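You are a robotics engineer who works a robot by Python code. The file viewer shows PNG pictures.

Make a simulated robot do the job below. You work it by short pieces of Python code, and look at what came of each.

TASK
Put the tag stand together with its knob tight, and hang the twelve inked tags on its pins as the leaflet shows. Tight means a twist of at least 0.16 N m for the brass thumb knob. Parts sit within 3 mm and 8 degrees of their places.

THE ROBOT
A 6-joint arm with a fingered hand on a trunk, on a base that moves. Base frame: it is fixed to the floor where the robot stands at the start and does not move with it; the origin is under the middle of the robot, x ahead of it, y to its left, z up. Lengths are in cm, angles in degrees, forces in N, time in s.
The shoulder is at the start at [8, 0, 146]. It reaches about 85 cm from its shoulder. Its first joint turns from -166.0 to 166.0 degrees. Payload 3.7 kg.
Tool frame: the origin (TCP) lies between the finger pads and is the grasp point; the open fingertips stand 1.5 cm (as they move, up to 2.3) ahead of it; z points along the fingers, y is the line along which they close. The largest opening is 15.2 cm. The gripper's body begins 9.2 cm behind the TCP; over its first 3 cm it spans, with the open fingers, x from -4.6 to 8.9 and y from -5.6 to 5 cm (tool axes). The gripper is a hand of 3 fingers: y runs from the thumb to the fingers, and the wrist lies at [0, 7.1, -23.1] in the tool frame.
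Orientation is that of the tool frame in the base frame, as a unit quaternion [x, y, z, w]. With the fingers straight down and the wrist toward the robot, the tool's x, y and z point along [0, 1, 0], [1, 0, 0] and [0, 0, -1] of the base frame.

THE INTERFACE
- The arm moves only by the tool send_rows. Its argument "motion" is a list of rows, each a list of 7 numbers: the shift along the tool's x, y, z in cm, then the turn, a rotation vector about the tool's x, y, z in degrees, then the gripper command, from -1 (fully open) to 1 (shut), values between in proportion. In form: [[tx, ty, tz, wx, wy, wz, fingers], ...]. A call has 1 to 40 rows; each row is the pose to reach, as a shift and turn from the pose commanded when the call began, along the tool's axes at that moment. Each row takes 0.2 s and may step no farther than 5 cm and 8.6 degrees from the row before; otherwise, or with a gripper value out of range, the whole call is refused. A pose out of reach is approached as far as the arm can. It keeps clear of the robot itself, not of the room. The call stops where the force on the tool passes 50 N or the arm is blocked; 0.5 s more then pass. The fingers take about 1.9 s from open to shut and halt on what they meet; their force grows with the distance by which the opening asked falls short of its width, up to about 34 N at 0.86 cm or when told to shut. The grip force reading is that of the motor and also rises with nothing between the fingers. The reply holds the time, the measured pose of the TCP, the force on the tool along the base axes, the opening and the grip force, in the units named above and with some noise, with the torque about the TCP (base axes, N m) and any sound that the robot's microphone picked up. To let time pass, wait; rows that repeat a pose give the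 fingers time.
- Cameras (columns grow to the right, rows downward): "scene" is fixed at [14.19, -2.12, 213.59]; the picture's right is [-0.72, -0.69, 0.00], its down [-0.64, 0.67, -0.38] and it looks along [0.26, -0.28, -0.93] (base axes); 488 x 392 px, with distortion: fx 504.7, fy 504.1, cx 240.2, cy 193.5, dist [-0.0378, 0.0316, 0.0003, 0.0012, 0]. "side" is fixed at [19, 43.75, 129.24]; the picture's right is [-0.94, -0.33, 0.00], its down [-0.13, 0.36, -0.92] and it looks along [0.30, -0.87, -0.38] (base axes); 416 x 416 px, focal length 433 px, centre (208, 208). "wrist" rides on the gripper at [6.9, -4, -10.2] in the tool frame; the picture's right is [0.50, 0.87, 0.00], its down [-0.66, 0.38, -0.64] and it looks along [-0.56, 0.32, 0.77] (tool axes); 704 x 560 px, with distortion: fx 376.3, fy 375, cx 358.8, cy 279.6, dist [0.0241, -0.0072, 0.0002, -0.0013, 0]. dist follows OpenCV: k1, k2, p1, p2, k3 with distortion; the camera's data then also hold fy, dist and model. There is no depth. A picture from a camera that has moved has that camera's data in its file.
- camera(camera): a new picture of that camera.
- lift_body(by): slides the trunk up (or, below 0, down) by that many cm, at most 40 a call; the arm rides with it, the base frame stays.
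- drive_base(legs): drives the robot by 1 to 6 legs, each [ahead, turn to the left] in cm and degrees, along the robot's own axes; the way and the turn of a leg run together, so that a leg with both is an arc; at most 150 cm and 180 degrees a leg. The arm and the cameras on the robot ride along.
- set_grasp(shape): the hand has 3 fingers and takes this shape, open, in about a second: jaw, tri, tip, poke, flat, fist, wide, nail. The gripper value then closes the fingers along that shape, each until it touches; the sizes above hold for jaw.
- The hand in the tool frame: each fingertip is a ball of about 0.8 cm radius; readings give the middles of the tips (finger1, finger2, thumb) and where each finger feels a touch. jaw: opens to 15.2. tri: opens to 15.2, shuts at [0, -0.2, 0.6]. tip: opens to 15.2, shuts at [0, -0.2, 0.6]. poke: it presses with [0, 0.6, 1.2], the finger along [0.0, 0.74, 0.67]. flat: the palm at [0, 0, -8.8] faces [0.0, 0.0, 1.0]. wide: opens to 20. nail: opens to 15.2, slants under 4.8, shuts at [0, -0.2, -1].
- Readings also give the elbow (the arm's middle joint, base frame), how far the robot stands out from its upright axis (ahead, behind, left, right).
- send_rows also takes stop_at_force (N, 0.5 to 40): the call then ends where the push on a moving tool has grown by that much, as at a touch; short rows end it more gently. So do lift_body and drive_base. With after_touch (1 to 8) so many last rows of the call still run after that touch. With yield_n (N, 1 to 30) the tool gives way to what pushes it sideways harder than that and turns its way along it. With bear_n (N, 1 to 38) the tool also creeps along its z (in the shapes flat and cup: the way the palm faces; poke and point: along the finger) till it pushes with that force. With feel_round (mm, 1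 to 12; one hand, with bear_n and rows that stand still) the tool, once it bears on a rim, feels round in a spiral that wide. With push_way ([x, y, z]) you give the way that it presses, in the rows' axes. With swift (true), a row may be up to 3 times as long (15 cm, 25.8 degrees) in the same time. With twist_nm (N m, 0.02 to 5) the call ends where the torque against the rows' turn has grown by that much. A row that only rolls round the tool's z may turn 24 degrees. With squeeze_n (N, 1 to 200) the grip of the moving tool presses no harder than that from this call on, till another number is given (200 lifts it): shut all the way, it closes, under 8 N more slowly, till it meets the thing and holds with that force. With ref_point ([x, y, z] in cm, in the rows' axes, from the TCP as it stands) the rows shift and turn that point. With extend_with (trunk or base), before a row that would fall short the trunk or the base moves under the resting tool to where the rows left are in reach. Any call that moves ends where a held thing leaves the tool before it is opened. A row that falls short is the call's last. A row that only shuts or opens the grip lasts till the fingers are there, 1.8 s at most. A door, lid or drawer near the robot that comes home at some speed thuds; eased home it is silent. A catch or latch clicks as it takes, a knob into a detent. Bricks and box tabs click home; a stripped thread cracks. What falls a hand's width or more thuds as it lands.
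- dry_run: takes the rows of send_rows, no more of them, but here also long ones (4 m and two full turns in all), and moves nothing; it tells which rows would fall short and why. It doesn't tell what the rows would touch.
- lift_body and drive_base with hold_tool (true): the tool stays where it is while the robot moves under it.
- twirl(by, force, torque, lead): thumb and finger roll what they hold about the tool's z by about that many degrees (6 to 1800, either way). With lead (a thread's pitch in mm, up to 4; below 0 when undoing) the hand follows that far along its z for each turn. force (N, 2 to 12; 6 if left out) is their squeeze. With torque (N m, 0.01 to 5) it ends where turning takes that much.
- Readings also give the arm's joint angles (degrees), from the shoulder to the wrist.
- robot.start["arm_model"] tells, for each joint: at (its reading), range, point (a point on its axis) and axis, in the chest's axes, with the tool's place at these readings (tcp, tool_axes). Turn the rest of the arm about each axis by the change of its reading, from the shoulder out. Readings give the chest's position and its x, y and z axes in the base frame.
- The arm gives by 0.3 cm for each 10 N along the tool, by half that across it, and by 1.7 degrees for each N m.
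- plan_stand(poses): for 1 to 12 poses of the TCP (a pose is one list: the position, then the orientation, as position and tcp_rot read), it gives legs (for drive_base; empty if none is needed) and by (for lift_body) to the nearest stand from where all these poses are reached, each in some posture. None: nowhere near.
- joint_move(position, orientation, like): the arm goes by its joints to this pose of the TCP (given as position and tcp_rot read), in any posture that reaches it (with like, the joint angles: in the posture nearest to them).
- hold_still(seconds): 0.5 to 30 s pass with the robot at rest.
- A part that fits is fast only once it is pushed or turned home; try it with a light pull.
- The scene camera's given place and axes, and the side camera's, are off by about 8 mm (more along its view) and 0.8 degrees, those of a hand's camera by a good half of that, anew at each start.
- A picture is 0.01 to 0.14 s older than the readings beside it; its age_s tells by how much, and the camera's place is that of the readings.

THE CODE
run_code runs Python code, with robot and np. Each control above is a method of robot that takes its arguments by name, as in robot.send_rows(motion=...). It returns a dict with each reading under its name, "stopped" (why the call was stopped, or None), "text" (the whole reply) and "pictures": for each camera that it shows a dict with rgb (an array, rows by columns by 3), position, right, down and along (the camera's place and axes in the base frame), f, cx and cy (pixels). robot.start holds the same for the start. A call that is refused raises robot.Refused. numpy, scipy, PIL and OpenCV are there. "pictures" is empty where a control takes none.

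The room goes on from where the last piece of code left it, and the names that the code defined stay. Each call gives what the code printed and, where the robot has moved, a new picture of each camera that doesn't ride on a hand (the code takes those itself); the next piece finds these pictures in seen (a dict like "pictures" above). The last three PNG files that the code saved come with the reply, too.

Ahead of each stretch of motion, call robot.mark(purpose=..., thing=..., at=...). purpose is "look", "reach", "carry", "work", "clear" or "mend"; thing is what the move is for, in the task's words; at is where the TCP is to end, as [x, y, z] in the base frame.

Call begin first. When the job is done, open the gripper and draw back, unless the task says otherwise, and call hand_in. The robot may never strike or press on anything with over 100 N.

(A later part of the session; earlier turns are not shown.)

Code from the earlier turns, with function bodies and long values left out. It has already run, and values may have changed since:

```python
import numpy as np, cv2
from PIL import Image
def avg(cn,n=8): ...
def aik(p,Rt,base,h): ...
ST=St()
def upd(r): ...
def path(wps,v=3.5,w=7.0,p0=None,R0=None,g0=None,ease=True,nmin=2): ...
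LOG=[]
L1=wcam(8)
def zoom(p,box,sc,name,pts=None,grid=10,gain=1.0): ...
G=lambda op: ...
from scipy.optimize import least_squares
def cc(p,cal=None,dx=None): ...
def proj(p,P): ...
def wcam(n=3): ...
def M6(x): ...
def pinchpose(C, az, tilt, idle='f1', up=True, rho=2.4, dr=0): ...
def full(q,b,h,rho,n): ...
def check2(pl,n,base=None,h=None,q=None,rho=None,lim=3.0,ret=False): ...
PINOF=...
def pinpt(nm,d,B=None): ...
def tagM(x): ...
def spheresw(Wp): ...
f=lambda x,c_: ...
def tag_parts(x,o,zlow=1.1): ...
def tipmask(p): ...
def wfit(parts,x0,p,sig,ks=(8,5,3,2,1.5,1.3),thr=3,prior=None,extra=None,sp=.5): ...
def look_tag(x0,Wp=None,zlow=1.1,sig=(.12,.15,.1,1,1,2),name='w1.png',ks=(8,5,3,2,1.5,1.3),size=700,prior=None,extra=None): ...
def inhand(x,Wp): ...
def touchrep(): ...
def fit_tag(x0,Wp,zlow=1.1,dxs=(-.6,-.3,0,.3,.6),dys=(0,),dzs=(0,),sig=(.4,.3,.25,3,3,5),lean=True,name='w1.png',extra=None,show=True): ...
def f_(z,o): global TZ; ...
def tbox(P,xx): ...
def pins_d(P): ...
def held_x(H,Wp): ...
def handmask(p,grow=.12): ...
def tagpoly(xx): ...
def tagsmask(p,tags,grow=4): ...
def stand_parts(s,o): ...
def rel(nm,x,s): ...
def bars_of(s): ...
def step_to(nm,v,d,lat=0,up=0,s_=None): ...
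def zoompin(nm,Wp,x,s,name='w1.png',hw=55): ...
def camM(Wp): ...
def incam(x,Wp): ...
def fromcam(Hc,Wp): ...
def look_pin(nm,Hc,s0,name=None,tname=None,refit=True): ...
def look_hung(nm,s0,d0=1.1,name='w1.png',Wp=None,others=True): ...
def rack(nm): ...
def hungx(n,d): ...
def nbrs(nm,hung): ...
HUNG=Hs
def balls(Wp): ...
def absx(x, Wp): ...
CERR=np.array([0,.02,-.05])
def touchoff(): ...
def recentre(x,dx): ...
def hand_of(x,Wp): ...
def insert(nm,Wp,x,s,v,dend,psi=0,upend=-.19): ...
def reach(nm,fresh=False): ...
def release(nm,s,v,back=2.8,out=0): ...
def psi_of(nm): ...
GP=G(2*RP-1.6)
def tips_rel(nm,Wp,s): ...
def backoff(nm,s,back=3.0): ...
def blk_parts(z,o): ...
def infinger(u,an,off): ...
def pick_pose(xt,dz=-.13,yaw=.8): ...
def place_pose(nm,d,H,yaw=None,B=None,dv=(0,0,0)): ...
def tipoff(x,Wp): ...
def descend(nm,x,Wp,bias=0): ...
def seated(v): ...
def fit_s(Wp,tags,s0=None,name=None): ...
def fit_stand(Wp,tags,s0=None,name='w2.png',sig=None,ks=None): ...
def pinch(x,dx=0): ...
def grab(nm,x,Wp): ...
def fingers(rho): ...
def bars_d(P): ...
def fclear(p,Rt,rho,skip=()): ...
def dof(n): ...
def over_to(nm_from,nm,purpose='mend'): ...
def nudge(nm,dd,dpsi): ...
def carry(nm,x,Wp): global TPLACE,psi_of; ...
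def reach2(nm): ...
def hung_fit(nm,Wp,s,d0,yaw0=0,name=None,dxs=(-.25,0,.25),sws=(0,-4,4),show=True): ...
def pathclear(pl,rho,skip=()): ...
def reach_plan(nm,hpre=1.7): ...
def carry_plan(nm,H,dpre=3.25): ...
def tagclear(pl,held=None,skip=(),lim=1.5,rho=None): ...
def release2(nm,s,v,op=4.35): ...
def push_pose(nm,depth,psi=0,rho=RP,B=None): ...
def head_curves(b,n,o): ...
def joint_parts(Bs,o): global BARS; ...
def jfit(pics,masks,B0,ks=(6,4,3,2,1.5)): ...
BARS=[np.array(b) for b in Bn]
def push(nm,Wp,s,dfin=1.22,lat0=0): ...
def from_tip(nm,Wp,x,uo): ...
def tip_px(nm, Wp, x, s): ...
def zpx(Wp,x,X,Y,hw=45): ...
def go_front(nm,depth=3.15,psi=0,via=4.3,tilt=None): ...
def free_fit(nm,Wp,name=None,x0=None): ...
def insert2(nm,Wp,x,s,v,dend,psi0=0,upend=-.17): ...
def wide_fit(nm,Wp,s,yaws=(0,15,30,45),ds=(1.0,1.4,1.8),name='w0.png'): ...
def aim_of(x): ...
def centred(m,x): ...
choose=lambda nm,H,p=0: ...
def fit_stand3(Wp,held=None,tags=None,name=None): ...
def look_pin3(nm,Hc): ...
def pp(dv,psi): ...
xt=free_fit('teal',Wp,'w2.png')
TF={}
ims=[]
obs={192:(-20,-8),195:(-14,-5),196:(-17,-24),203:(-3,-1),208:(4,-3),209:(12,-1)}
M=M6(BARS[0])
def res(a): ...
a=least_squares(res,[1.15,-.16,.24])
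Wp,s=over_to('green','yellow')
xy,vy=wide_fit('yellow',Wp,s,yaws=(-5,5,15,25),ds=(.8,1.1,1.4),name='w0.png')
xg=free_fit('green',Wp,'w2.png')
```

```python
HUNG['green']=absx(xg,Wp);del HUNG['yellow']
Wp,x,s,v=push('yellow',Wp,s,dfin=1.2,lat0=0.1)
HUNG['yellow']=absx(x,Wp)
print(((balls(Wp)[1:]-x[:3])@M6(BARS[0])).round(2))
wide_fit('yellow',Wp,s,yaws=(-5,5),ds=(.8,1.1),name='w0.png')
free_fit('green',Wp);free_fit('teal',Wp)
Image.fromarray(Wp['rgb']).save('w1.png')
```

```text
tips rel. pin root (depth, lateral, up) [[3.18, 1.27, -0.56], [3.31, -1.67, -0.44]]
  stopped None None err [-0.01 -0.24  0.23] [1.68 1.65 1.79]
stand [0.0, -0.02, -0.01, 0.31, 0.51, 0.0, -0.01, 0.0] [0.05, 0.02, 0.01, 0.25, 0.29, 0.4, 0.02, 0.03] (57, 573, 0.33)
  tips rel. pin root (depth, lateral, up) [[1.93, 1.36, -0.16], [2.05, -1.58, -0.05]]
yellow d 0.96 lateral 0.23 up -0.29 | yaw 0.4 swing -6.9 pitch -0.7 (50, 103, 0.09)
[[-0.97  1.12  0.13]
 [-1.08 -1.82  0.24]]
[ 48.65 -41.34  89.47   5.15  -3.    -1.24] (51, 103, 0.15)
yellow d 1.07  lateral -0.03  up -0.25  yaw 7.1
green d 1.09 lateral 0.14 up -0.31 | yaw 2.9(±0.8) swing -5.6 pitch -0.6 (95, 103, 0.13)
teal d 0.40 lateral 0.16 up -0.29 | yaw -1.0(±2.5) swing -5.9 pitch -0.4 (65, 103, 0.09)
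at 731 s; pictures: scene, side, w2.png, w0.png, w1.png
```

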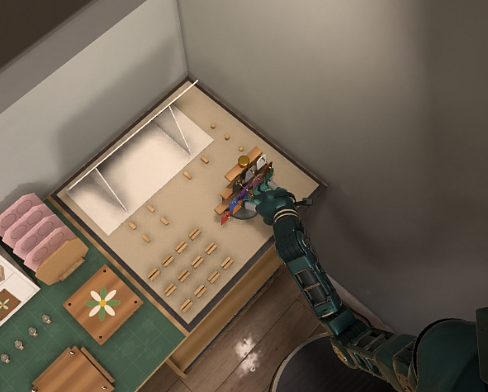

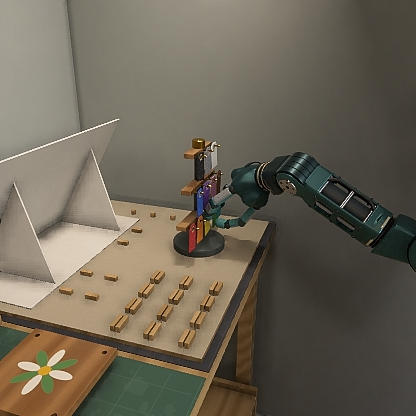

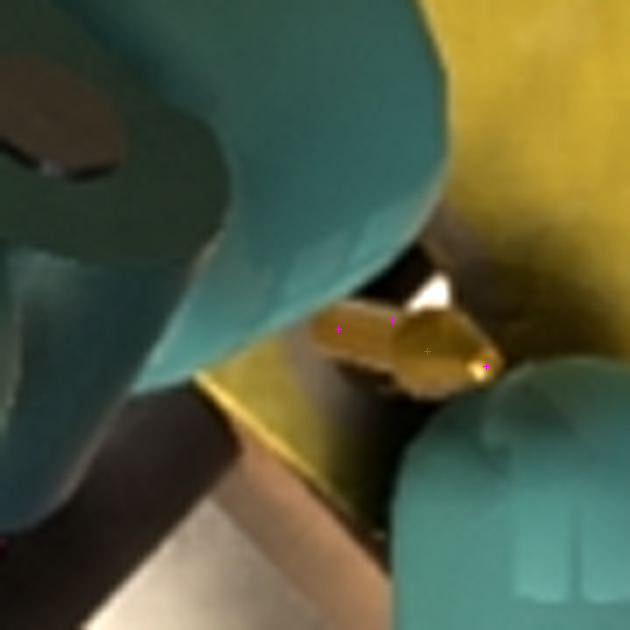

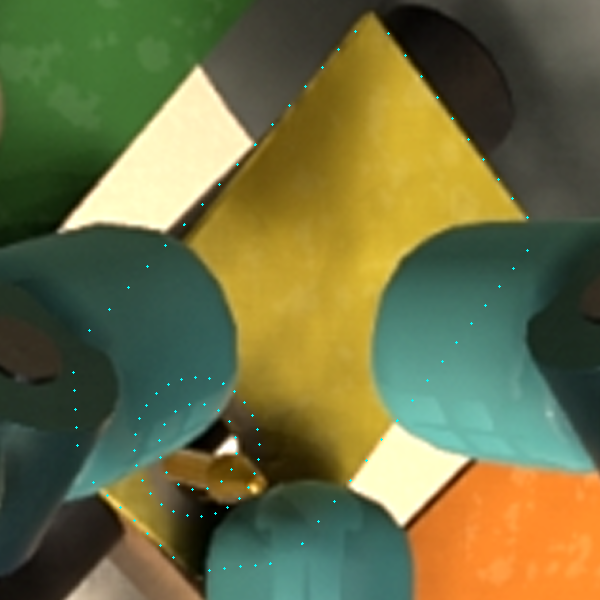

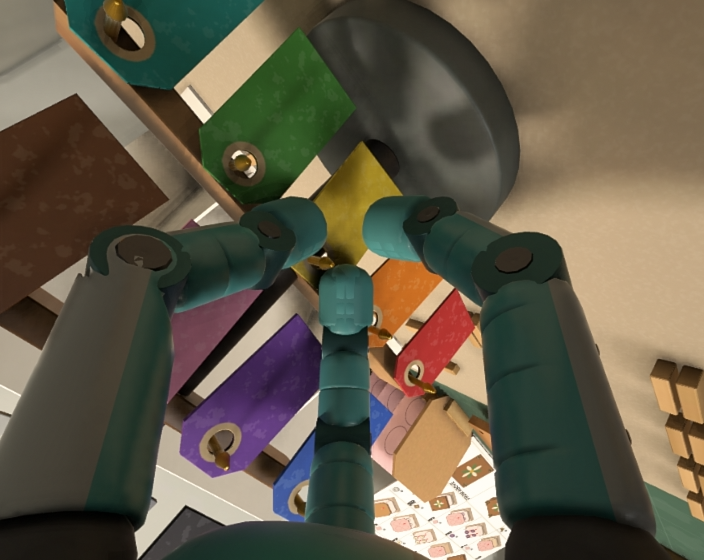

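```python
def pin_overlay(nm,p,xx,ds=(.7,1.0,1.3),hw=30,k=6):
    M=M6(BARS[PINOF[nm][0]]);lat=np.clip(np.radians(xx[4])*1.9,-.2,.2);o=xx[:3]+M@[0,lat,np.sqrt(.29**2-lat**2)]
    c_=cc(p);u=proj(c_,(o+M@[-.7,0,0])[None])[0].astype(int)
    a=np.array(Image.fromarray(p['rgb']).crop((u[0]-hw,u[1]-hw,u[0]+hw,u[1]+hw)).resize((2*hw*k,)*2,Image.BICUBIC));a=np.clip(a*1.35,0,255).astype(np.uint8)
    for dd,col in zip(ds,((255,0,0),(0,255,0),(0,255,255))):
        for j,q in enumerate(proj(c_,np.array([o+M@[-(2.52-dd),0,0]]))):
            q=(q-(u-hw)+.5)*k-.5;cv2.circle(a,(int(round(q[0])),int(round(q[1]))),2,col,-1)
    cv2.putText(a,nm,(4,16),cv2.FONT_HERSHEY_SIMPLEX,.55,(255,255,255),1);return a
ims=[];FF={}
for nm,i in (('pink',208),('pink',209),('purple',209),('purple',210),('purple',211),('blue',210),('red',210),('red',211),('orange',208),('orange',209),('teal',210),('teal',211)):
    print(i,end=' ');xx=free_fit(nm,LOG[i]);FF[nm,i]=xx;ims.append(pin_overlay(nm,LOG[i],xx,ds=(.4,.7,1.0) if nm=='teal' else (.7,1.,1.3),hw=28))
Image.fromarray(np.vstack([np.hstack(ims[i*4:i*4+4]) for i in range(3)])).save('w1.png')
```

```text
208 pink d 1.45 lateral 0.12 up -0.21 | yaw 0.7(±0.6) swing -5.0 pitch -0.5 (79, 103, 0.13)
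209 pink d 1.44 lateral 0.10 up -0.26 | yaw 1.0(±0.7) swing -4.8 pitch -0.4 (78, 103, 0.13)
209 purple d 1.30 lateral -0.16 up -0.26 | yaw -0.6(±1.0) swing 4.7 pitch 0.3 (60, 103, 0.08)
210 purple d 1.32 lateral -0.10 up -0.20 | yaw -0.7(±1.1) swing 4.8 pitch 0.3 (64, 103, 0.08)
211 purple d 1.46 lateral -0.20 up -0.31 | yaw -0.8(±0.7) swing 5.0 pitch 0.3 (76, 103, 0.1)
210 blue d 1.56 lateral 0.14 up -0.22 | yaw 2.5(±1.1) swing -2.2 pitch 0.2 (69, 103, 0.1)
210 red d 0.84 lateral -0.02 up -0.31 | yaw 1.6(±0.7) swing 4.7 pitch 0.1 (101, 103, 0.13)
211 red d 1.04 lateral -0.18 up -0.34 | yaw 1.7(±1.0) swing 3.0 pitch 0.2 (74, 103, 0.06)
208 orange d 1.06 lateral -0.34 up -0.22 | yaw 1.4(±1.1) swing 5.8 pitch -0.5 (76, 103, 0.11)
209 orange d 0.79 lateral -0.15 up -0.34 | yaw 2.3(±1.0) swing 4.7 pitch -0.2 (90, 103, 0.12)
210 teal d 0.37 lateral 0.20 up -0.19 | yaw -1.9(±2.3) swing -5.9 pitch -0.8 (74, 103, 0.11)
211 teal d 0.40 lateral 0.16 up -0.29 | yaw -1.0(±2.5) swing -5.9 pitch -0.4 (65, 103, 0.09)
at 731 s; pictures: w1.png
```

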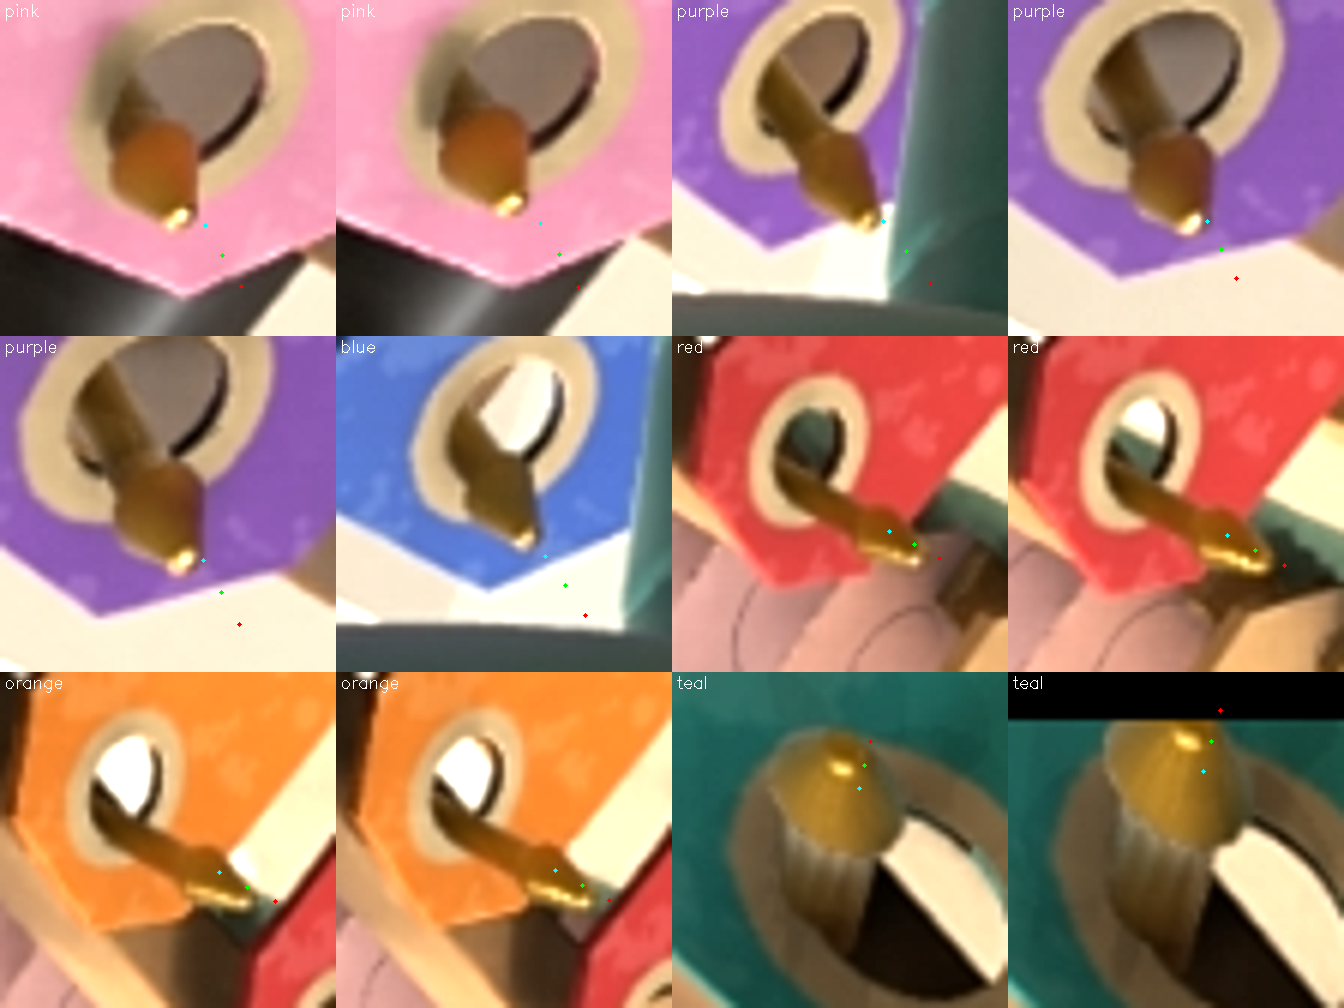

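```python
print([k for k in LOG[-1].keys()])
import time,io,contextlib
t0=time.time()
def quick_fit(nm,p):
    B=BARS[PINOF[nm][0]];q_=dict(p);q_['tmask']=p.setdefault('hm0',None) if p.get('hm0') is not None else handmask(p,0);p['hm0']=q_['tmask']
    best=None
    for dd in (.6,1.0,1.4):
        for sw in (-5,5):
            xi=np.r_[pinpt(nm,dd)+[0,-2.*np.radians(sw),-.28],B[3],sw,0]
            x=wfit(lambda x,o:tag_parts(x,o,0),xi,q_,(.3,.3,.3,8,4,1.5),(8,5,3,2,1.4));q=wfit.q;sc=q[0]-30*(q[2] or 1)
            if best is None or sc>best[0]: best=(sc,x,q)
    x=best[1];v=M6(B).T@(x[:3]-pinpt(nm,0));return x,v,best[2]
TS={}
for nm in ['pink','purple','blue','brown']:
    TS[nm]=[]
    for i in range(60,len(LOG)):
        p=LOG[i];P=pinpt(nm,1.)+[0,0,-1.5];dv=P-p['position'];dist=np.linalg.norm(dv)
        if dist>26 or dv@np.array(p['along'])/dist<.7: continue
        u=proj(cc(p),P[None])[0]
        if not(20<u[0]<684 and 20<u[1]<540): continue
        try: x_,v_,q=quick_fit(nm,p)
        except Exception as e: continue
        if q[0]>=58: TS[nm].append((i,-v_[0],x_[4],q[0]))
    print(nm,' '.join('%d:%.2f/%.0f'%a[:3] for a in TS[nm]))
print(time.time()-t0)
```

```text
['position', 'right', 'down', 'along', 'f', 'cx', 'cy', 'fy', 'dist', 'model', 'age_s', 'rgb', 'tp', 'tR', 'tips', 'fk', 'tmask']
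pink 69:0.58/-9 70:0.27/-4 71:0.28/-4 101:1.18/-2 102:0.83/-1 103:1.06/-1 137:1.31/-2 138:1.27/-2 139:0.98/-2 140:0.92/-3 144:1.17/-5 148:1.21/-5 149:1.09/-5 152:1.12/-5 156:0.99/-6 158:1.04/-6 160:1.27/-5 164:1.22/-5 165:1.15/-5 166:1.37/-5 167:1.49/-5 168:1.33/-5 172:1.20/-5 173:1.17/-5 174:1.37/-5 175:1.31/-5 176:1.13/-5 177:1.15/-5 178:1.18/-5 179:1.07/-5 180:1.29/-5 181:1.31/-5 182:1.26/-5 183:1.28/-6 184:1.32/-5 185:1.51/-6 203:1.26/-4 204:1.29/-4 205:1.29/-4 206:1.23/-8 207:1.42/-5 208:1.45/-5 209:1.44/-5
purple 69:0.62/-0 70:0.34/-1 71:0.42/-1 72:0.09/-1 122:1.28/8 138:0.82/-5 148:1.08/5 149:0.98/5 150:1.01/5 151:1.12/5 152:1.04/5 164:0.98/5 165:1.24/3 166:1.22/5 167:1.11/8 168:1.09/4 180:1.12/5 181:1.11/5 182:1.12/5 185:1.05/5 190:1.17/5 191:1.15/5 194:1.25/5 195:1.14/5 196:1.09/5 203:1.04/5 204:1.25/5 205:1.25/5 207:1.37/5 209:1.34/5 210:1.33/5 211:1.46/5
blue 82:0.28/-5 125:1.73/-3 149:1.52/-0 150:1.45/-1 152:1.04/-3 158:1.07/-2 189:1.24/-4 190:1.33/-4 191:1.29/-4 192:1.39/-4 193:1.41/-4 194:1.52/-4 195:1.40/-4 197:1.47/-2 198:1.50/-2 210:1.55/-3
brown 100:0.14/1 122:1.62/-0 125:0.71/0 137:0.73/1 138:0.73/2 141:0.84/1 142:0.76/1 143:0.72/1 144:0.86/2 157:0.59/1 159:0.83/1 172:0.93/1 173:0.95/1 174:1.00/1 175:1.13/1 176:0.91/1 177:0.93/1 178:0.99/1 179:0.87/1 183:0.89/1 185:1.09/1
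834.7434589862823
at 731 s; pictures: none, as the robot has not moved
```

```python
Sd=avg('side',8);print(ST.r.get('time'))
c_=cc(Sd)
pts=proj(c_,np.array([pinpt(nm,d) for nm in PINOF for d in (0,2.52)]))
zoom(Sd,(175,130,235,260),8,'w1.png',grid=0,gain=1.4)
print(dict(zip(PINOF,pts.reshape(-1,2,2).round(1).tolist())))
```

```text
None
{'red': [[186.7, 226.3], [197.8, 228.1]], 'orange': [[195.0, 218.3], [205.7, 220.0]], 'yellow': [[202.7, 210.9], [213.0, 212.5]], 'green': [[209.7, 204.1], [219.8, 205.5]], 'teal': [[216.3, 197.8], [226.1, 199.1]], 'blue': [[191.0, 190.6], [202.3, 192.1]], 'purple': [[198.7, 184.0], [209.6, 185.3]], 'pink': [[205.8, 177.8], [216.4, 179.0]], 'brown': [[212.3, 172.1], [222.6, 173.2]], 'black': [[193.1, 154.1], [204.3, 155.4]], 'grey': [[201.8, 149.0], [212.7, 150.1]], 'white': [[209.8, 144.2], [220.3, 145.3]]}
at 731 s; pictures: w1.png
```

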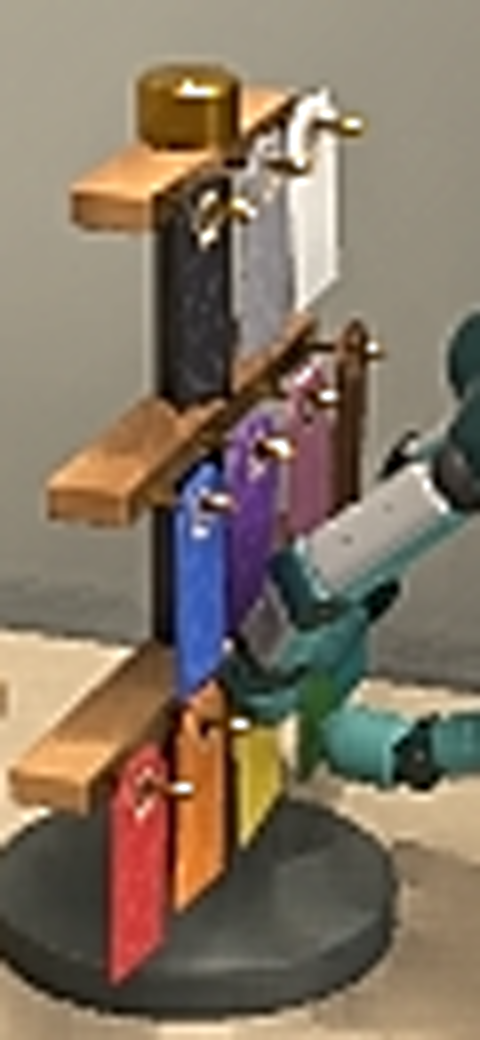

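```python
Wa=wcam(6)
r=upd(robot.hold_still(seconds=10))
Wb=wcam(6)
def pfit(nm,p,x0):
    q_=dict(p);q_['tmask']=handmask(p,0)
    x=wfit(lambda x,o:tag_parts(x,o,0),x0,q_,(.3,.3,.3,8,4,1.5),(5,3,2,1.4));return x,wfit.q
for nm,x0 in (('purple',FF['purple',211]),('red',FF['red',211]),('teal',FF['teal',211]),('green',HUNG['green']),('yellow',HUNG['yellow'])):
    xa,qa=pfit(nm,Wa,x0);pb=dict(Wb);
    for k in ('position','right','down','along'): pb[k]=Wa[k]
    xb,qb=pfit(nm,pb,xa);print(nm,xa.round(2),(xb-xa).round(3),qa[0],qb[0])
df=np.abs(Wa['rgb'].astype(int)-Wb['rgb']).max(2)
Image.fromarray(np.clip(df*6,0,255).astype(np.uint8)).save('w1.png')
```

```text
purple [ 48.28 -39.34  96.63  -1.55   4.91   0.38] [ 0.025 -0.006  0.021 -0.155  0.028  0.092] 75 76
red [ 49.   -32.68  89.4   -0.72   3.76   0.  ] [ 0.039  0.018  0.003 -0.262 -0.06   0.266] 78 75
teal [ 48.99 -49.94  89.44  -3.27  -5.92  -0.42] [ 0.005 -0.007  0.013  0.124 -0.231 -0.054] 64 66
green [ 48.44 -45.53  89.43   0.72  -5.62  -0.69] [ 0.026 -0.004  0.005  0.307 -0.285  0.118] 94 94
yellow [ 48.71 -41.11  89.46  -1.53  -7.2   -0.98] [ 0.009 -0.036  0.015  0.59  -0.256 -0.014] 50 49
at 741 s; pictures: scene, side, w1.png
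```

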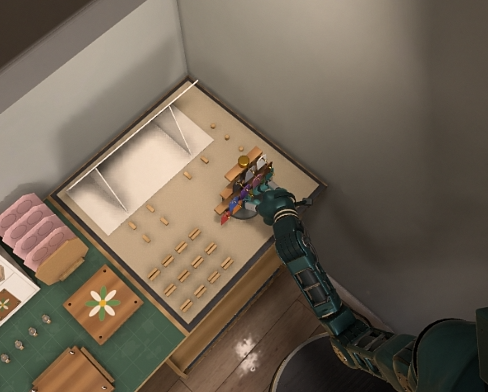

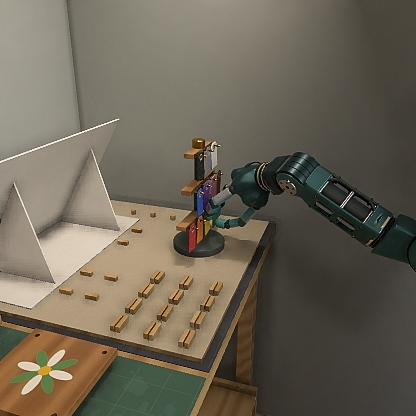

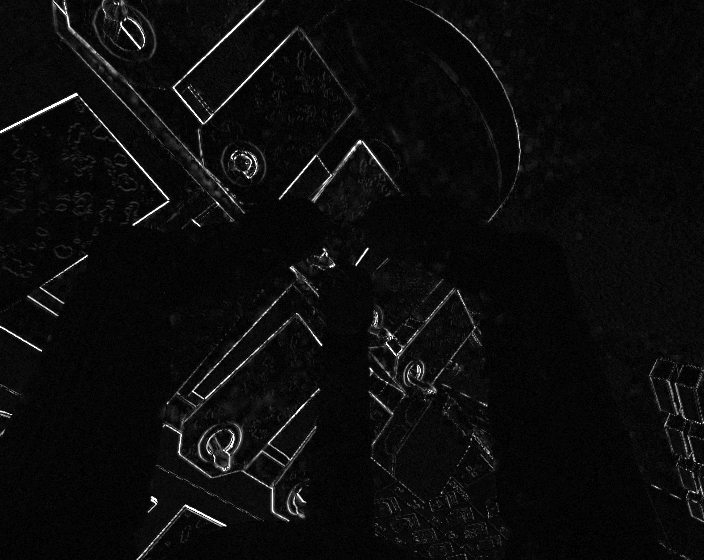

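```python
from scipy.ndimage import map_coordinates,gaussian_filter
def reg(pa,pb,mask):
    A=gaussian_filter(pa['rgb'].astype(float),(.7,.7,0));B=gaussian_filter(pb['rgb'].astype(float),(.7,.7,0));yy,xx=np.nonzero(mask)
    f=lambda t:np.concatenate([map_coordinates(B[...,c],[yy+t[1],xx+t[0]],order=1)-A[yy,xx,c] for c in range(3)])
    return least_squares(f,[.01,.01],diff_step=None,loss='soft_l1',f_scale=5).x
Y,X=np.mgrid[:560,:704]
for nm,x0 in (('purple',FF['purple',211]),('red',FF['red',211]),('green',HUNG['green']),('teal',FF['teal',211])):
    xa,_=pfit(nm,Wa,x0);c_=cc(Wa);Mb=M6(BARS[PINOF[nm][0]]);lat=np.clip(np.radians(xa[4])*1.9,-.2,.2);o=xa[:3]+Mb@[0,lat,.3]
    dd=-(Mb.T@(xa[:3]-pinpt(nm,0)))[0]
    uh,ut,u0=proj(c_,np.array([o+Mb@[-(2.1-dd),0,0],o+Mb@[-(3.1-dd),0,0],xa[:3]]));sc=376/np.linalg.norm(xa[:3]-Wa['position'])
    rh=np.hypot(X-uh[0],Y-uh[1]);r0=np.hypot(X-u0[0],Y-u0[1])
    th=reg(Wa,Wb,rh<.27*sc);tt=reg(Wa,Wb,(r0>.5*sc)&(r0<.9*sc)&(rh>.55*sc))
    e=ut-uh;print(nm,'head',th.round(2),'tag',tt.round(2),'pin dir px/cm',e.round(1),'d change %.3f'%((tt-th)@e/(e@e)))
zoom(Wb,(0,0,352,330),3,'w1.png',grid=0)
print(free_fit('brown',Wb,'w0.png'))
```

```text
purple head [-0.74  0.32] tag [-0.81  0.03] pin dir px/cm [ 9.6 17. ] d change -0.015
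red head [-0.39  0.12] tag [-0.42  0.03] pin dir px/cm [15.7  8.4] d change -0.004
green head [-0.54  0.13] tag [-0.5   0.07] pin dir px/cm [13.  -2.5] d change 0.004
teal head [-0.6  0. ] tag [-0.57  0.05] pin dir px/cm [  4.9 -18. ] d change -0.002
brown d 1.30 lateral -0.26 up -0.27 | yaw 2.3(±2.9) swing 5.7 pitch -0.0 (27, 103, 0.06)
[ 4.83450430e+01 -4.81921667e+01  9.66717945e+01  1.57832198e+00
  5.70196636e+00 -2.67974873e-02]
at 741 s; pictures: w1.png, w0.png
```

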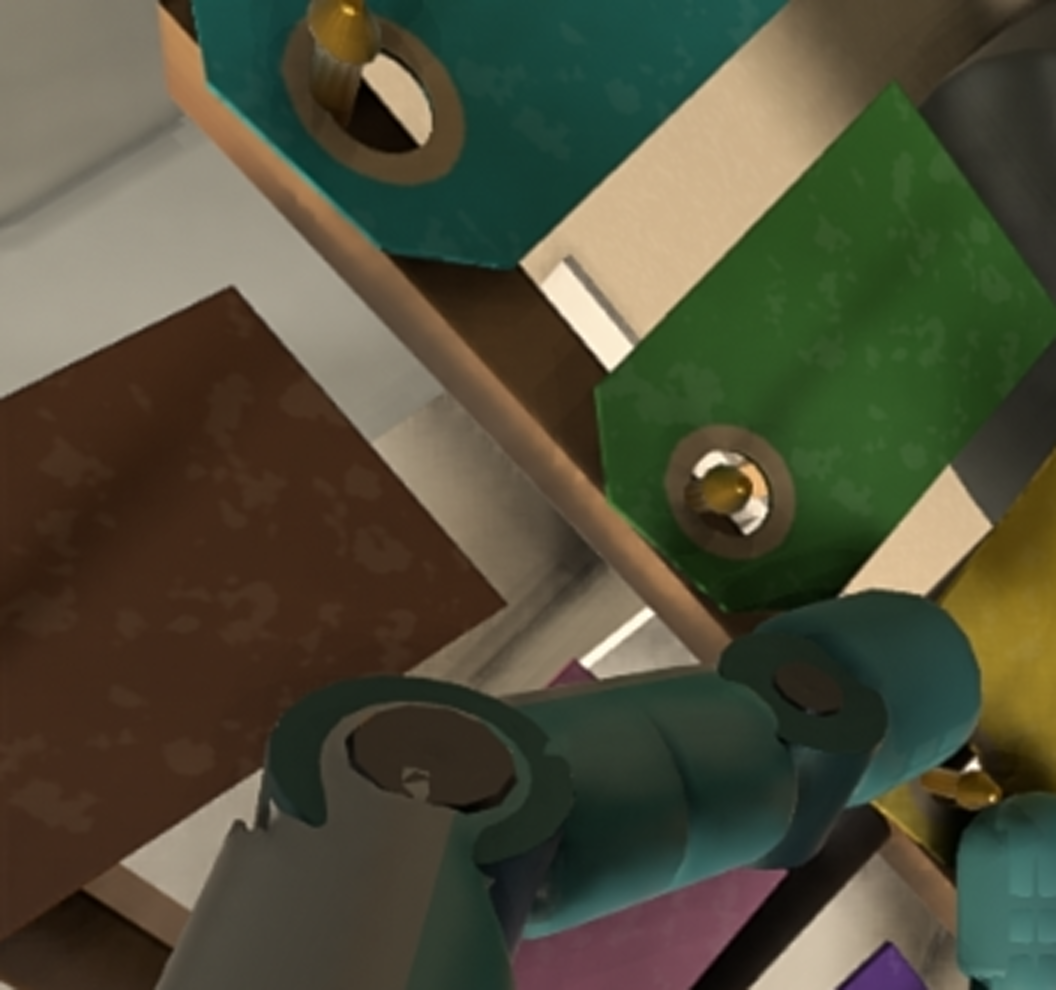

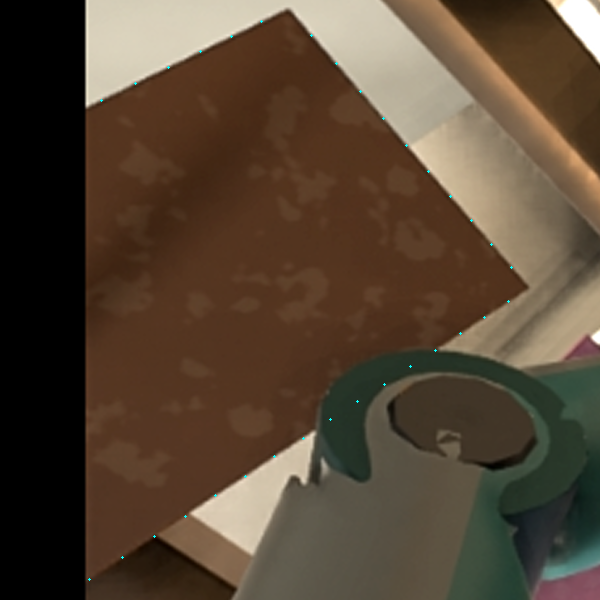

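```python
names=['W0','A1_','A2_','A3_','L1','B1','B2','D0','S1']
ims=[]
for n in names:
    p=globals()[n];im=Image.fromarray(p['rgb']).resize((440,350));a=np.array(im).copy();cv2.putText(a,n,(4,16),cv2.FONT_HERSHEY_SIMPLEX,.6,(255,255,0),2);ims.append(a);print(n,p['rgb'].shape,np.round(p['position'],0))
Image.fromarray(np.vstack([np.hstack(ims[i*3:i*3+3]) for i in range(3)])).save('w1.png')
import os;print(sorted(os.listdir('.'))[:80])
```

```text
W0 (560, 704, 3) [ 11. -41. 113.]
A1_ (560, 704, 3) [ 57. -29. 124.]
A2_ (560, 704, 3) [ 65. -27. 130.]
A3_ (560, 704, 3) [ 65. -27. 130.]
L1 (560, 704, 3) [ 88. -28. 128.]
B1 (560, 704, 3) [ 71. -43. 129.]
B2 (560, 704, 3) [ 68. -56. 117.]
D0 (416, 416, 3) [ 19.  44. 129.]
S1 (392, 488, 3) [ 14.  -2. 214.]
['.link', '.mark', '.new', '.shown', 'a.png', 'b.png', 'b3.png', 'b4.png', 'b5.png', 'd.png', 'k.png', 'now.json', 'pics', 'printed.txt', 's.png', 'w.png', 'w0.png', 'w1.png', 'w2.png', 'w3.png']
at 741 s; pictures: w1.png
```

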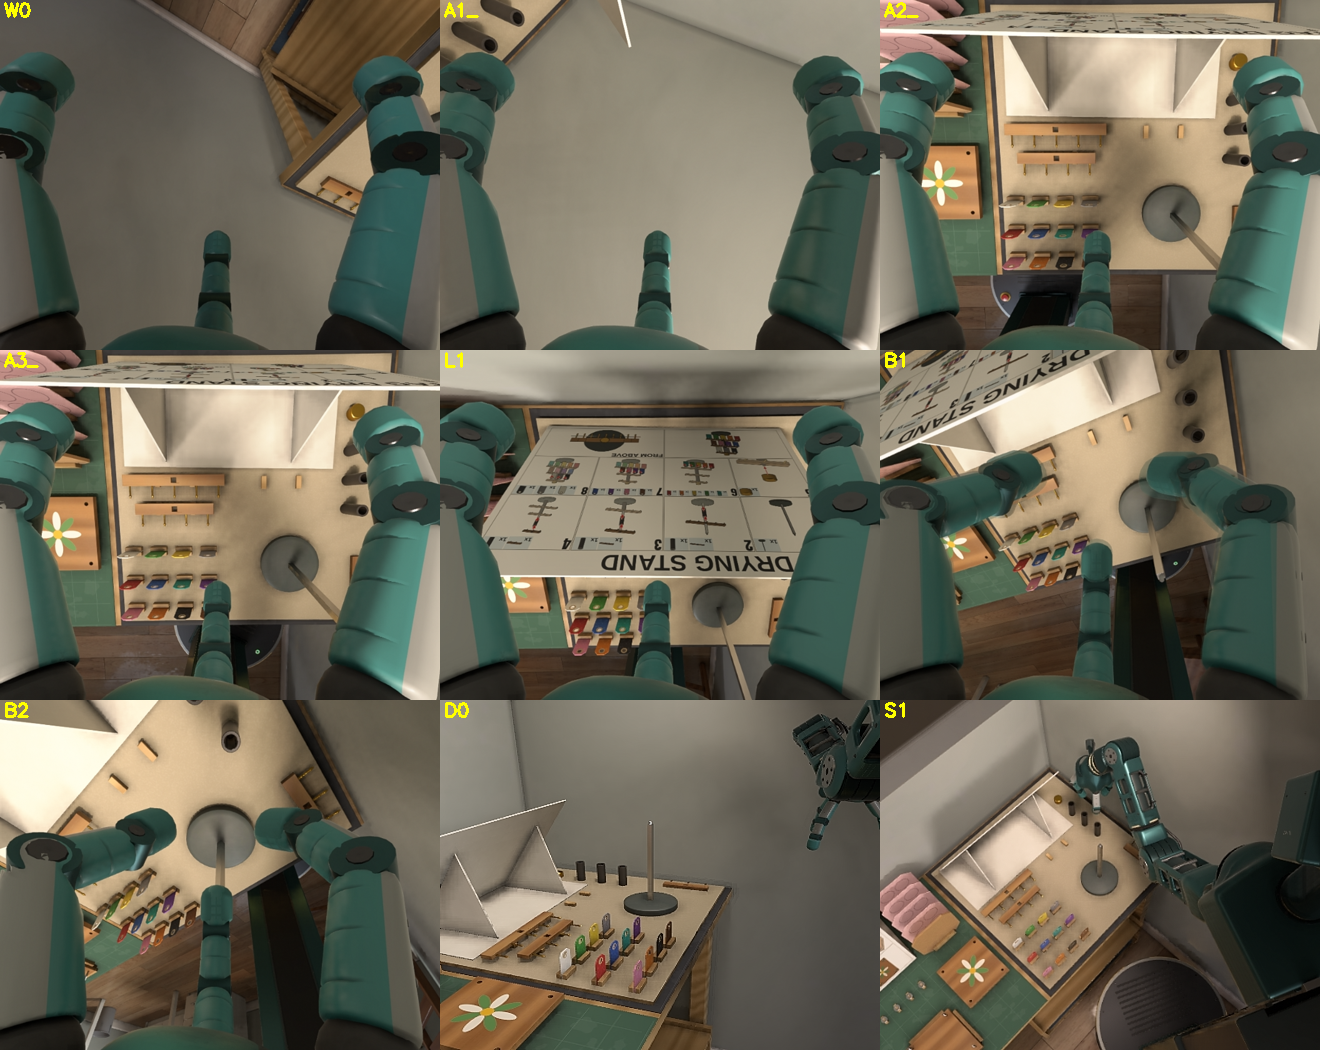

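```python
a=L1['rgb']
im=Image.fromarray(a[118:178,190:330]).rotate(180).resize((140*9,60*9*2),Image.BICUBIC)
im=Image.fromarray(np.clip((np.array(im)/255.)**.7*290,0,255).astype(np.uint8));im.save('w1.png')
```

```text
at 741 s; pictures: w1.png
```

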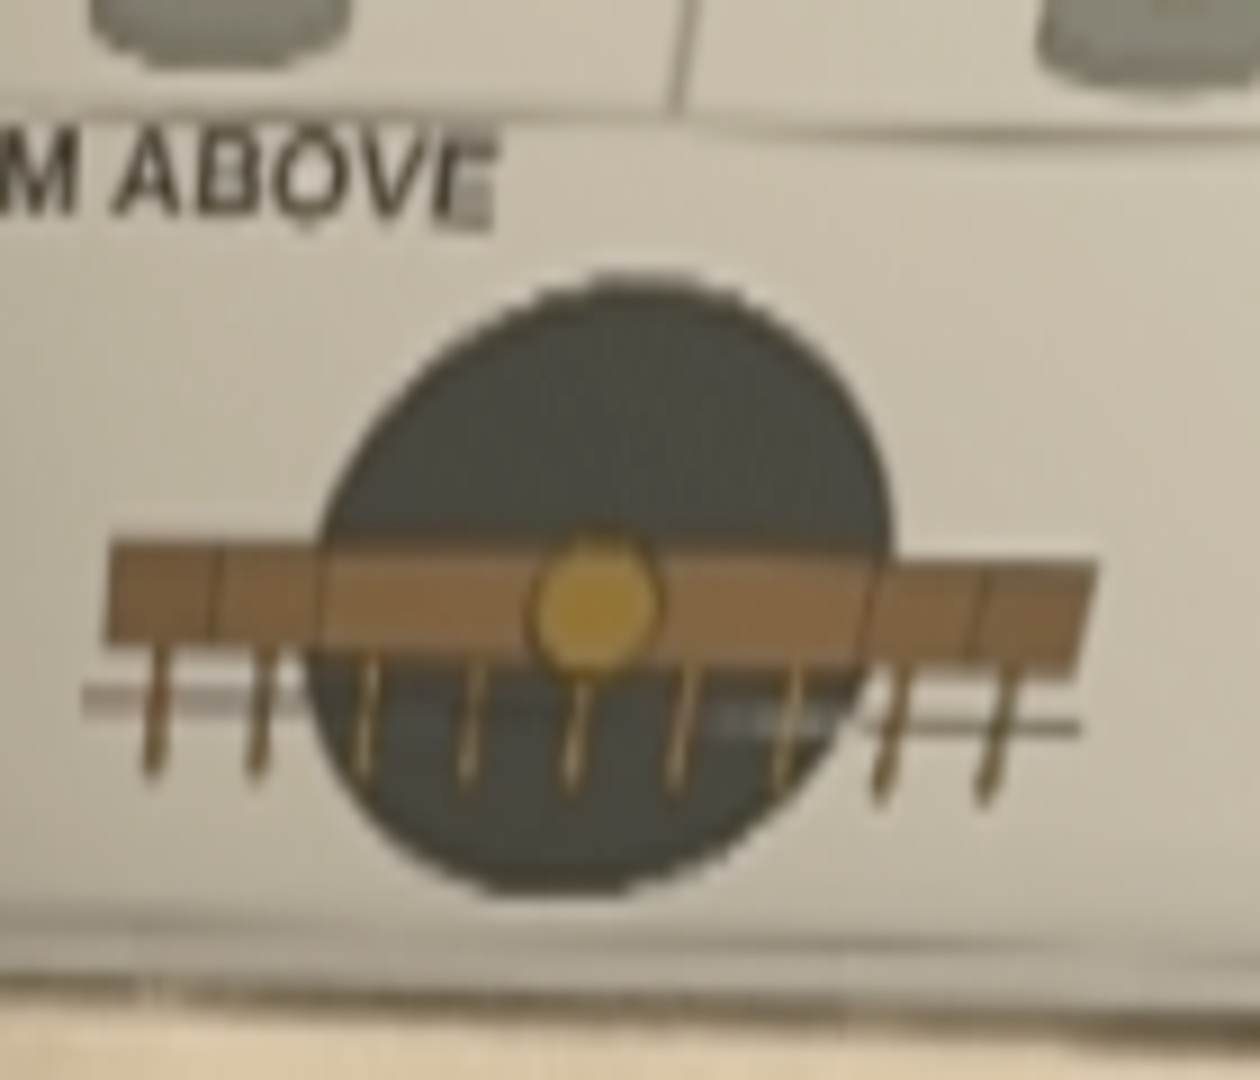

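```python
HUNG['brown']=np.array([48.35,-48.19,96.67,1.6,5.7,0]);HUNG['pink']=FF['pink',209].copy();HUNG['purple']=FF['purple',209].copy();HUNG['blue']=FF['blue',210].copy()
HUNG['teal']=np.r_[pinpt('teal',.45)+M6(BARS[0])@[0,.17,-.28],BARS[0][3]+.5,-5.7,-.5]
HUNG['green']=np.r_[pinpt('green',1.05)+M6(BARS[0])@[0,.17,-.28],BARS[0][3]+2.7,-5.7,-.5]
M0=M6(BARS[0])
def thumbpose(dl,psi,tilt,rho,dr=0):
    # dl = depth, lateral, z of the thumb's tip ball, relative to teal's pin root
    _,Rt=pinchpose([0,0,0],BARS[0][3]+psi,tilt,'f1',up=False,rho=rho,dr=dr)
    S=pinpt('teal',dl[0])+M0@[0,dl[1],0];S[2]=dl[2]
    return S-Rt@[0,-(rho+.283),.46],Rt
WAY=[(1.5,-3.2,88.),(-.75,-3.1,87.9),(-.75,-1.85,87.9),(.2,-1.8,88.1),(.9,-1.7,88.6),(1.3,-1.65,88.8)]
out=[]
for psi in (10,20,30,40):
  for tilt in (45,55,62):
    for rho in (2.5,3.,3.5,4.,4.6):
      for dr in (-20,0,20):
        F,Rr=fingers(rho);n=len(F)//3;w={}
        for i,dl in enumerate(WAY):
            p,Rt=thumbpose(dl,psi,tilt,rho,dr);P=p+F@Rt.T
            o={'tbar':(bars_d(P)-Rr)[2*n:].min(),'obar':(bars_d(P)-Rr)[:2*n].min(),'pins':(pins_d(P)-Rr).min(),'z':(P[:,2]-Rr).min()-82.5}
            for k in('green','brown','pink','yellow'): o[k]=(tbox(P,HUNG[k])-Rr).min()
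            o['oteal']=(tbox(P,HUNG['teal'])-Rr)[:2*n].min()-.5
            if i<3:o['tteal']=(tbox(P,HUNG['teal'])-Rr)[2*n:].min()
            for k,v_ in o.items(): w[k]=min(w.get(k,9),v_)
        sc=min(v_ for k,v_ in w.items() if k not in('tbar','tteal'))
        out.append((sc,psi,tilt,rho,dr,{k:round(float(v_),2) for k,v_ in w.items() if v_<.9}))
for o in sorted([o for o in out if o[0]>.4],key=lambda o:(o[1],abs(o[4]),o[2],o[3]))[:40]: print(round(o[0],2),o[1:])
```

```text
0.49 (30, 45, 2.5, 20, {'tbar': 0.06, 'pins': 0.63, 'oteal': 0.49, 'tteal': 0.1})
0.42 (30, 45, 3.0, 20, {'tbar': 0.06, 'pins': 0.63, 'z': 0.42, 'tteal': 0.1})
0.63 (40, 45, 3.0, 0, {'tbar': 0.18, 'pins': 0.63, 'z': 0.9, 'green': 0.88, 'oteal': 0.86, 'tteal': 0.1})
0.63 (40, 45, 2.5, 20, {'tbar': 0.05, 'pins': 0.63, 'oteal': 0.88, 'tteal': 0.1})
0.42 (40, 45, 3.0, 20, {'tbar': 0.05, 'pins': 0.63, 'z': 0.42, 'tteal': 0.1})
0.4 (40, 55, 2.5, 20, {'tbar': 0.15, 'pins': 0.63, 'z': 0.49, 'oteal': 0.4, 'tteal': 0.1})
at 741 s; pictures: none, as the robot has not moved
```

```python
PSI,TL,RH=38,45,3.1
GH=G(2*RH-1.6)
def clr(pl,rho):
    F,Rr=fingers(rho);n=len(F)//3
    for p,Rt,_ in pl:
        P=p+F@Rt.T
        o={'tbar':(bars_d(P)-Rr)[2*n:].min(),'obar':(bars_d(P)-Rr)[:2*n].min(),'pins':(pins_d(P)-Rr).min()}
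        for k in HUNG: o[k]=(tbox(P,HUNG[k])-Rr).min()
        o['oteal']=(tbox(P,HUNG['teal'])-Rr)[:2*n].min()
        print(p.round(1),{k:round(float(v_),2) for k,v_ in o.items() if v_<1.0})
ax=M0@[1,0,0];p0=ST.cp.copy()
Pa,Ra=thumbpose((3.6,-2.8,88.2),PSI,TL,RH);Pb,_=thumbpose((1.9,-3.2,87.8),PSI,TL,RH)
pl=[(p0-ax*.35,ST.cR,GP)]+path([(p0-ax*2.2,None,GP),(Pa-CERR,Ra,GH),(Pb-CERR,Ra,GH)],v=2.2,p0=p0-ax*.35)
check2(pl,3,lim=6)
for q_ in pl: clr([q_],(7.6*(1-q_[2])/2+.8))
```

```text
row 7 jump [  32.   12.    0.  100.   32.  -47. -171.] [  36.   17.    0.   92. -135.   51.   -4.]
row 8 jump [  36.   17.    0.   92. -135.   51.   -4.] [ 39.  21.   0.  85.  54. -55. 165.]
11 rows; qmin [   5.    6.    0.   78. -135.  -55. -171.] qmax [ 39.  25.   0. 111.  56.  51. 165.] end [ 39.  25.   0.  78.  56. -54. 162.] 
   {'wall': (-3.7, 20, 10), 'post': (2.1, 39, 0), 'table': (2.5, 30, 10), 'bars': (-0.9, 39, 0), 'table2': (3.7, 26, 10)}
[ 46.3 -41.1  89.4] {'pins': 0.26, 'pink': 0.81, 'orange': 0.55, 'purple': 0.66, 'green': 0.57, 'yellow': 0.26}
[ 45.5 -41.   89.4] {'pins': 0.41}
[ 44.4 -41.   89.4] {}
[ 43.9 -41.8  89.3] {}
[ 43.5 -43.4  89.1] {'pins': 0.85}
[ 43.1 -45.6  88.7] {}
[ 42.9 -47.8  88.3] {'pins': 0.63}
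[ 42.8 -49.8  87.9] {}
[ 42.7 -51.2  87.5] {}
[ 43.6 -51.6  87.1] {}
[ 44.4 -51.8  87. ] {}
at 741 s; pictures: none, as the robot has not moved
```

```python
print([(j['range']) for j in robot.start['arm_model']['joints']] if 'joints' in robot.start['arm_model'] else robot.start['arm_model'].keys())
t0=time.time();out=[]
for psi in (5,12,18,24,30):
  for tilt in (35,45,52,60):
    for dr in (0,10,20,30,40):
      for rho in (2.2,2.6,3.,3.5,4.,4.6):
        F,Rr=fingers(rho);n=len(F)//3;w={}
        for lat in np.arange(-1.6,-2.8,-.05):
            if min((bars_d(p+F[2*n:]@Rt.T)-Rr[2*n:]).min() for p,Rt in (thumbpose((dp,lat,87.8),psi,tilt,rho,dr) for dp in(-.85,0)))>.25: break
        for i,dl in enumerate([(-.85,-3.1,87.8),(-.85,lat,87.8),(.2,lat,87.9),(1.3,-1.7,88.5)]):
            p,Rt=thumbpose(dl,psi,tilt,rho,dr);P=p+F@Rt.T
            o={'obar':(bars_d(P)-Rr)[:2*n].min(),'pins':(pins_d(P)-Rr).min(),'z':(P[:,2]-Rr).min()-81.5,'base':(np.maximum(np.hypot(P[:,0]-50.83,P[:,1]+41.36)-6.2,P[:,2]-82.6)-Rr).min()}
            for k in('green','brown','pink','yellow'): o[k]=(tbox(P,HUNG[k])-Rr).min()
            o['oteal']=(tbox(P,HUNG['teal'])-Rr)[:2*n].min()-.4
            for k,v_ in o.items(): w[k]=min(w.get(k,9),v_)
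        sc=min(w.values())
        if sc<.3: continue
        p,Rt=thumbpose((-.85,-3.1,87.8),psi,tilt,rho,dr);sol=aik(p,Rt,ST.base,ST.h)
        if not sol: continue
        qn=min(sol,key=lambda x:np.abs(x-ST.q).max());dd,ii=full(qn,ST.base,ST.h,rho,3)
        out.append((dd['wall'],round(sc,2),round(lat,2),psi,tilt,dr,rho,qn.round(0).tolist(),{k:round(float(v_),2) for k,v_ in w.items() if v_<.7},dd['table2']))
for o in sorted([o for o in out if o[0]>.3],key=lambda o:-o[2])[:50]: print(o)
print(time.time()-t0)
```

```text
dict_keys(['at', 'range', 'point', 'axis', 'slides', 'tcp', 'tool_axes'])
(0.5, np.float64(0.5), np.float64(-2.0), 12, 35, 20, 4.6, [27.0, 19.0, 0.0, 90.0, -156.0, 42.0, -2.0], {'z': 0.5}, 4.2)
(0.7, np.float64(0.64), np.float64(-2.1), 5, 35, 30, 4.0, [27.0, 18.0, 0.0, 89.0, -156.0, 39.0, -7.0], {'green': 0.64}, 4.5)
(1.0, np.float64(0.43), np.float64(-2.1), 5, 35, 30, 4.6, [27.0, 17.0, 0.0, 90.0, -156.0, 39.0, -7.0], {'z': 0.43}, 4.2)
17.211269855499268
at 741 s; pictures: none, as the robot has not moved
```

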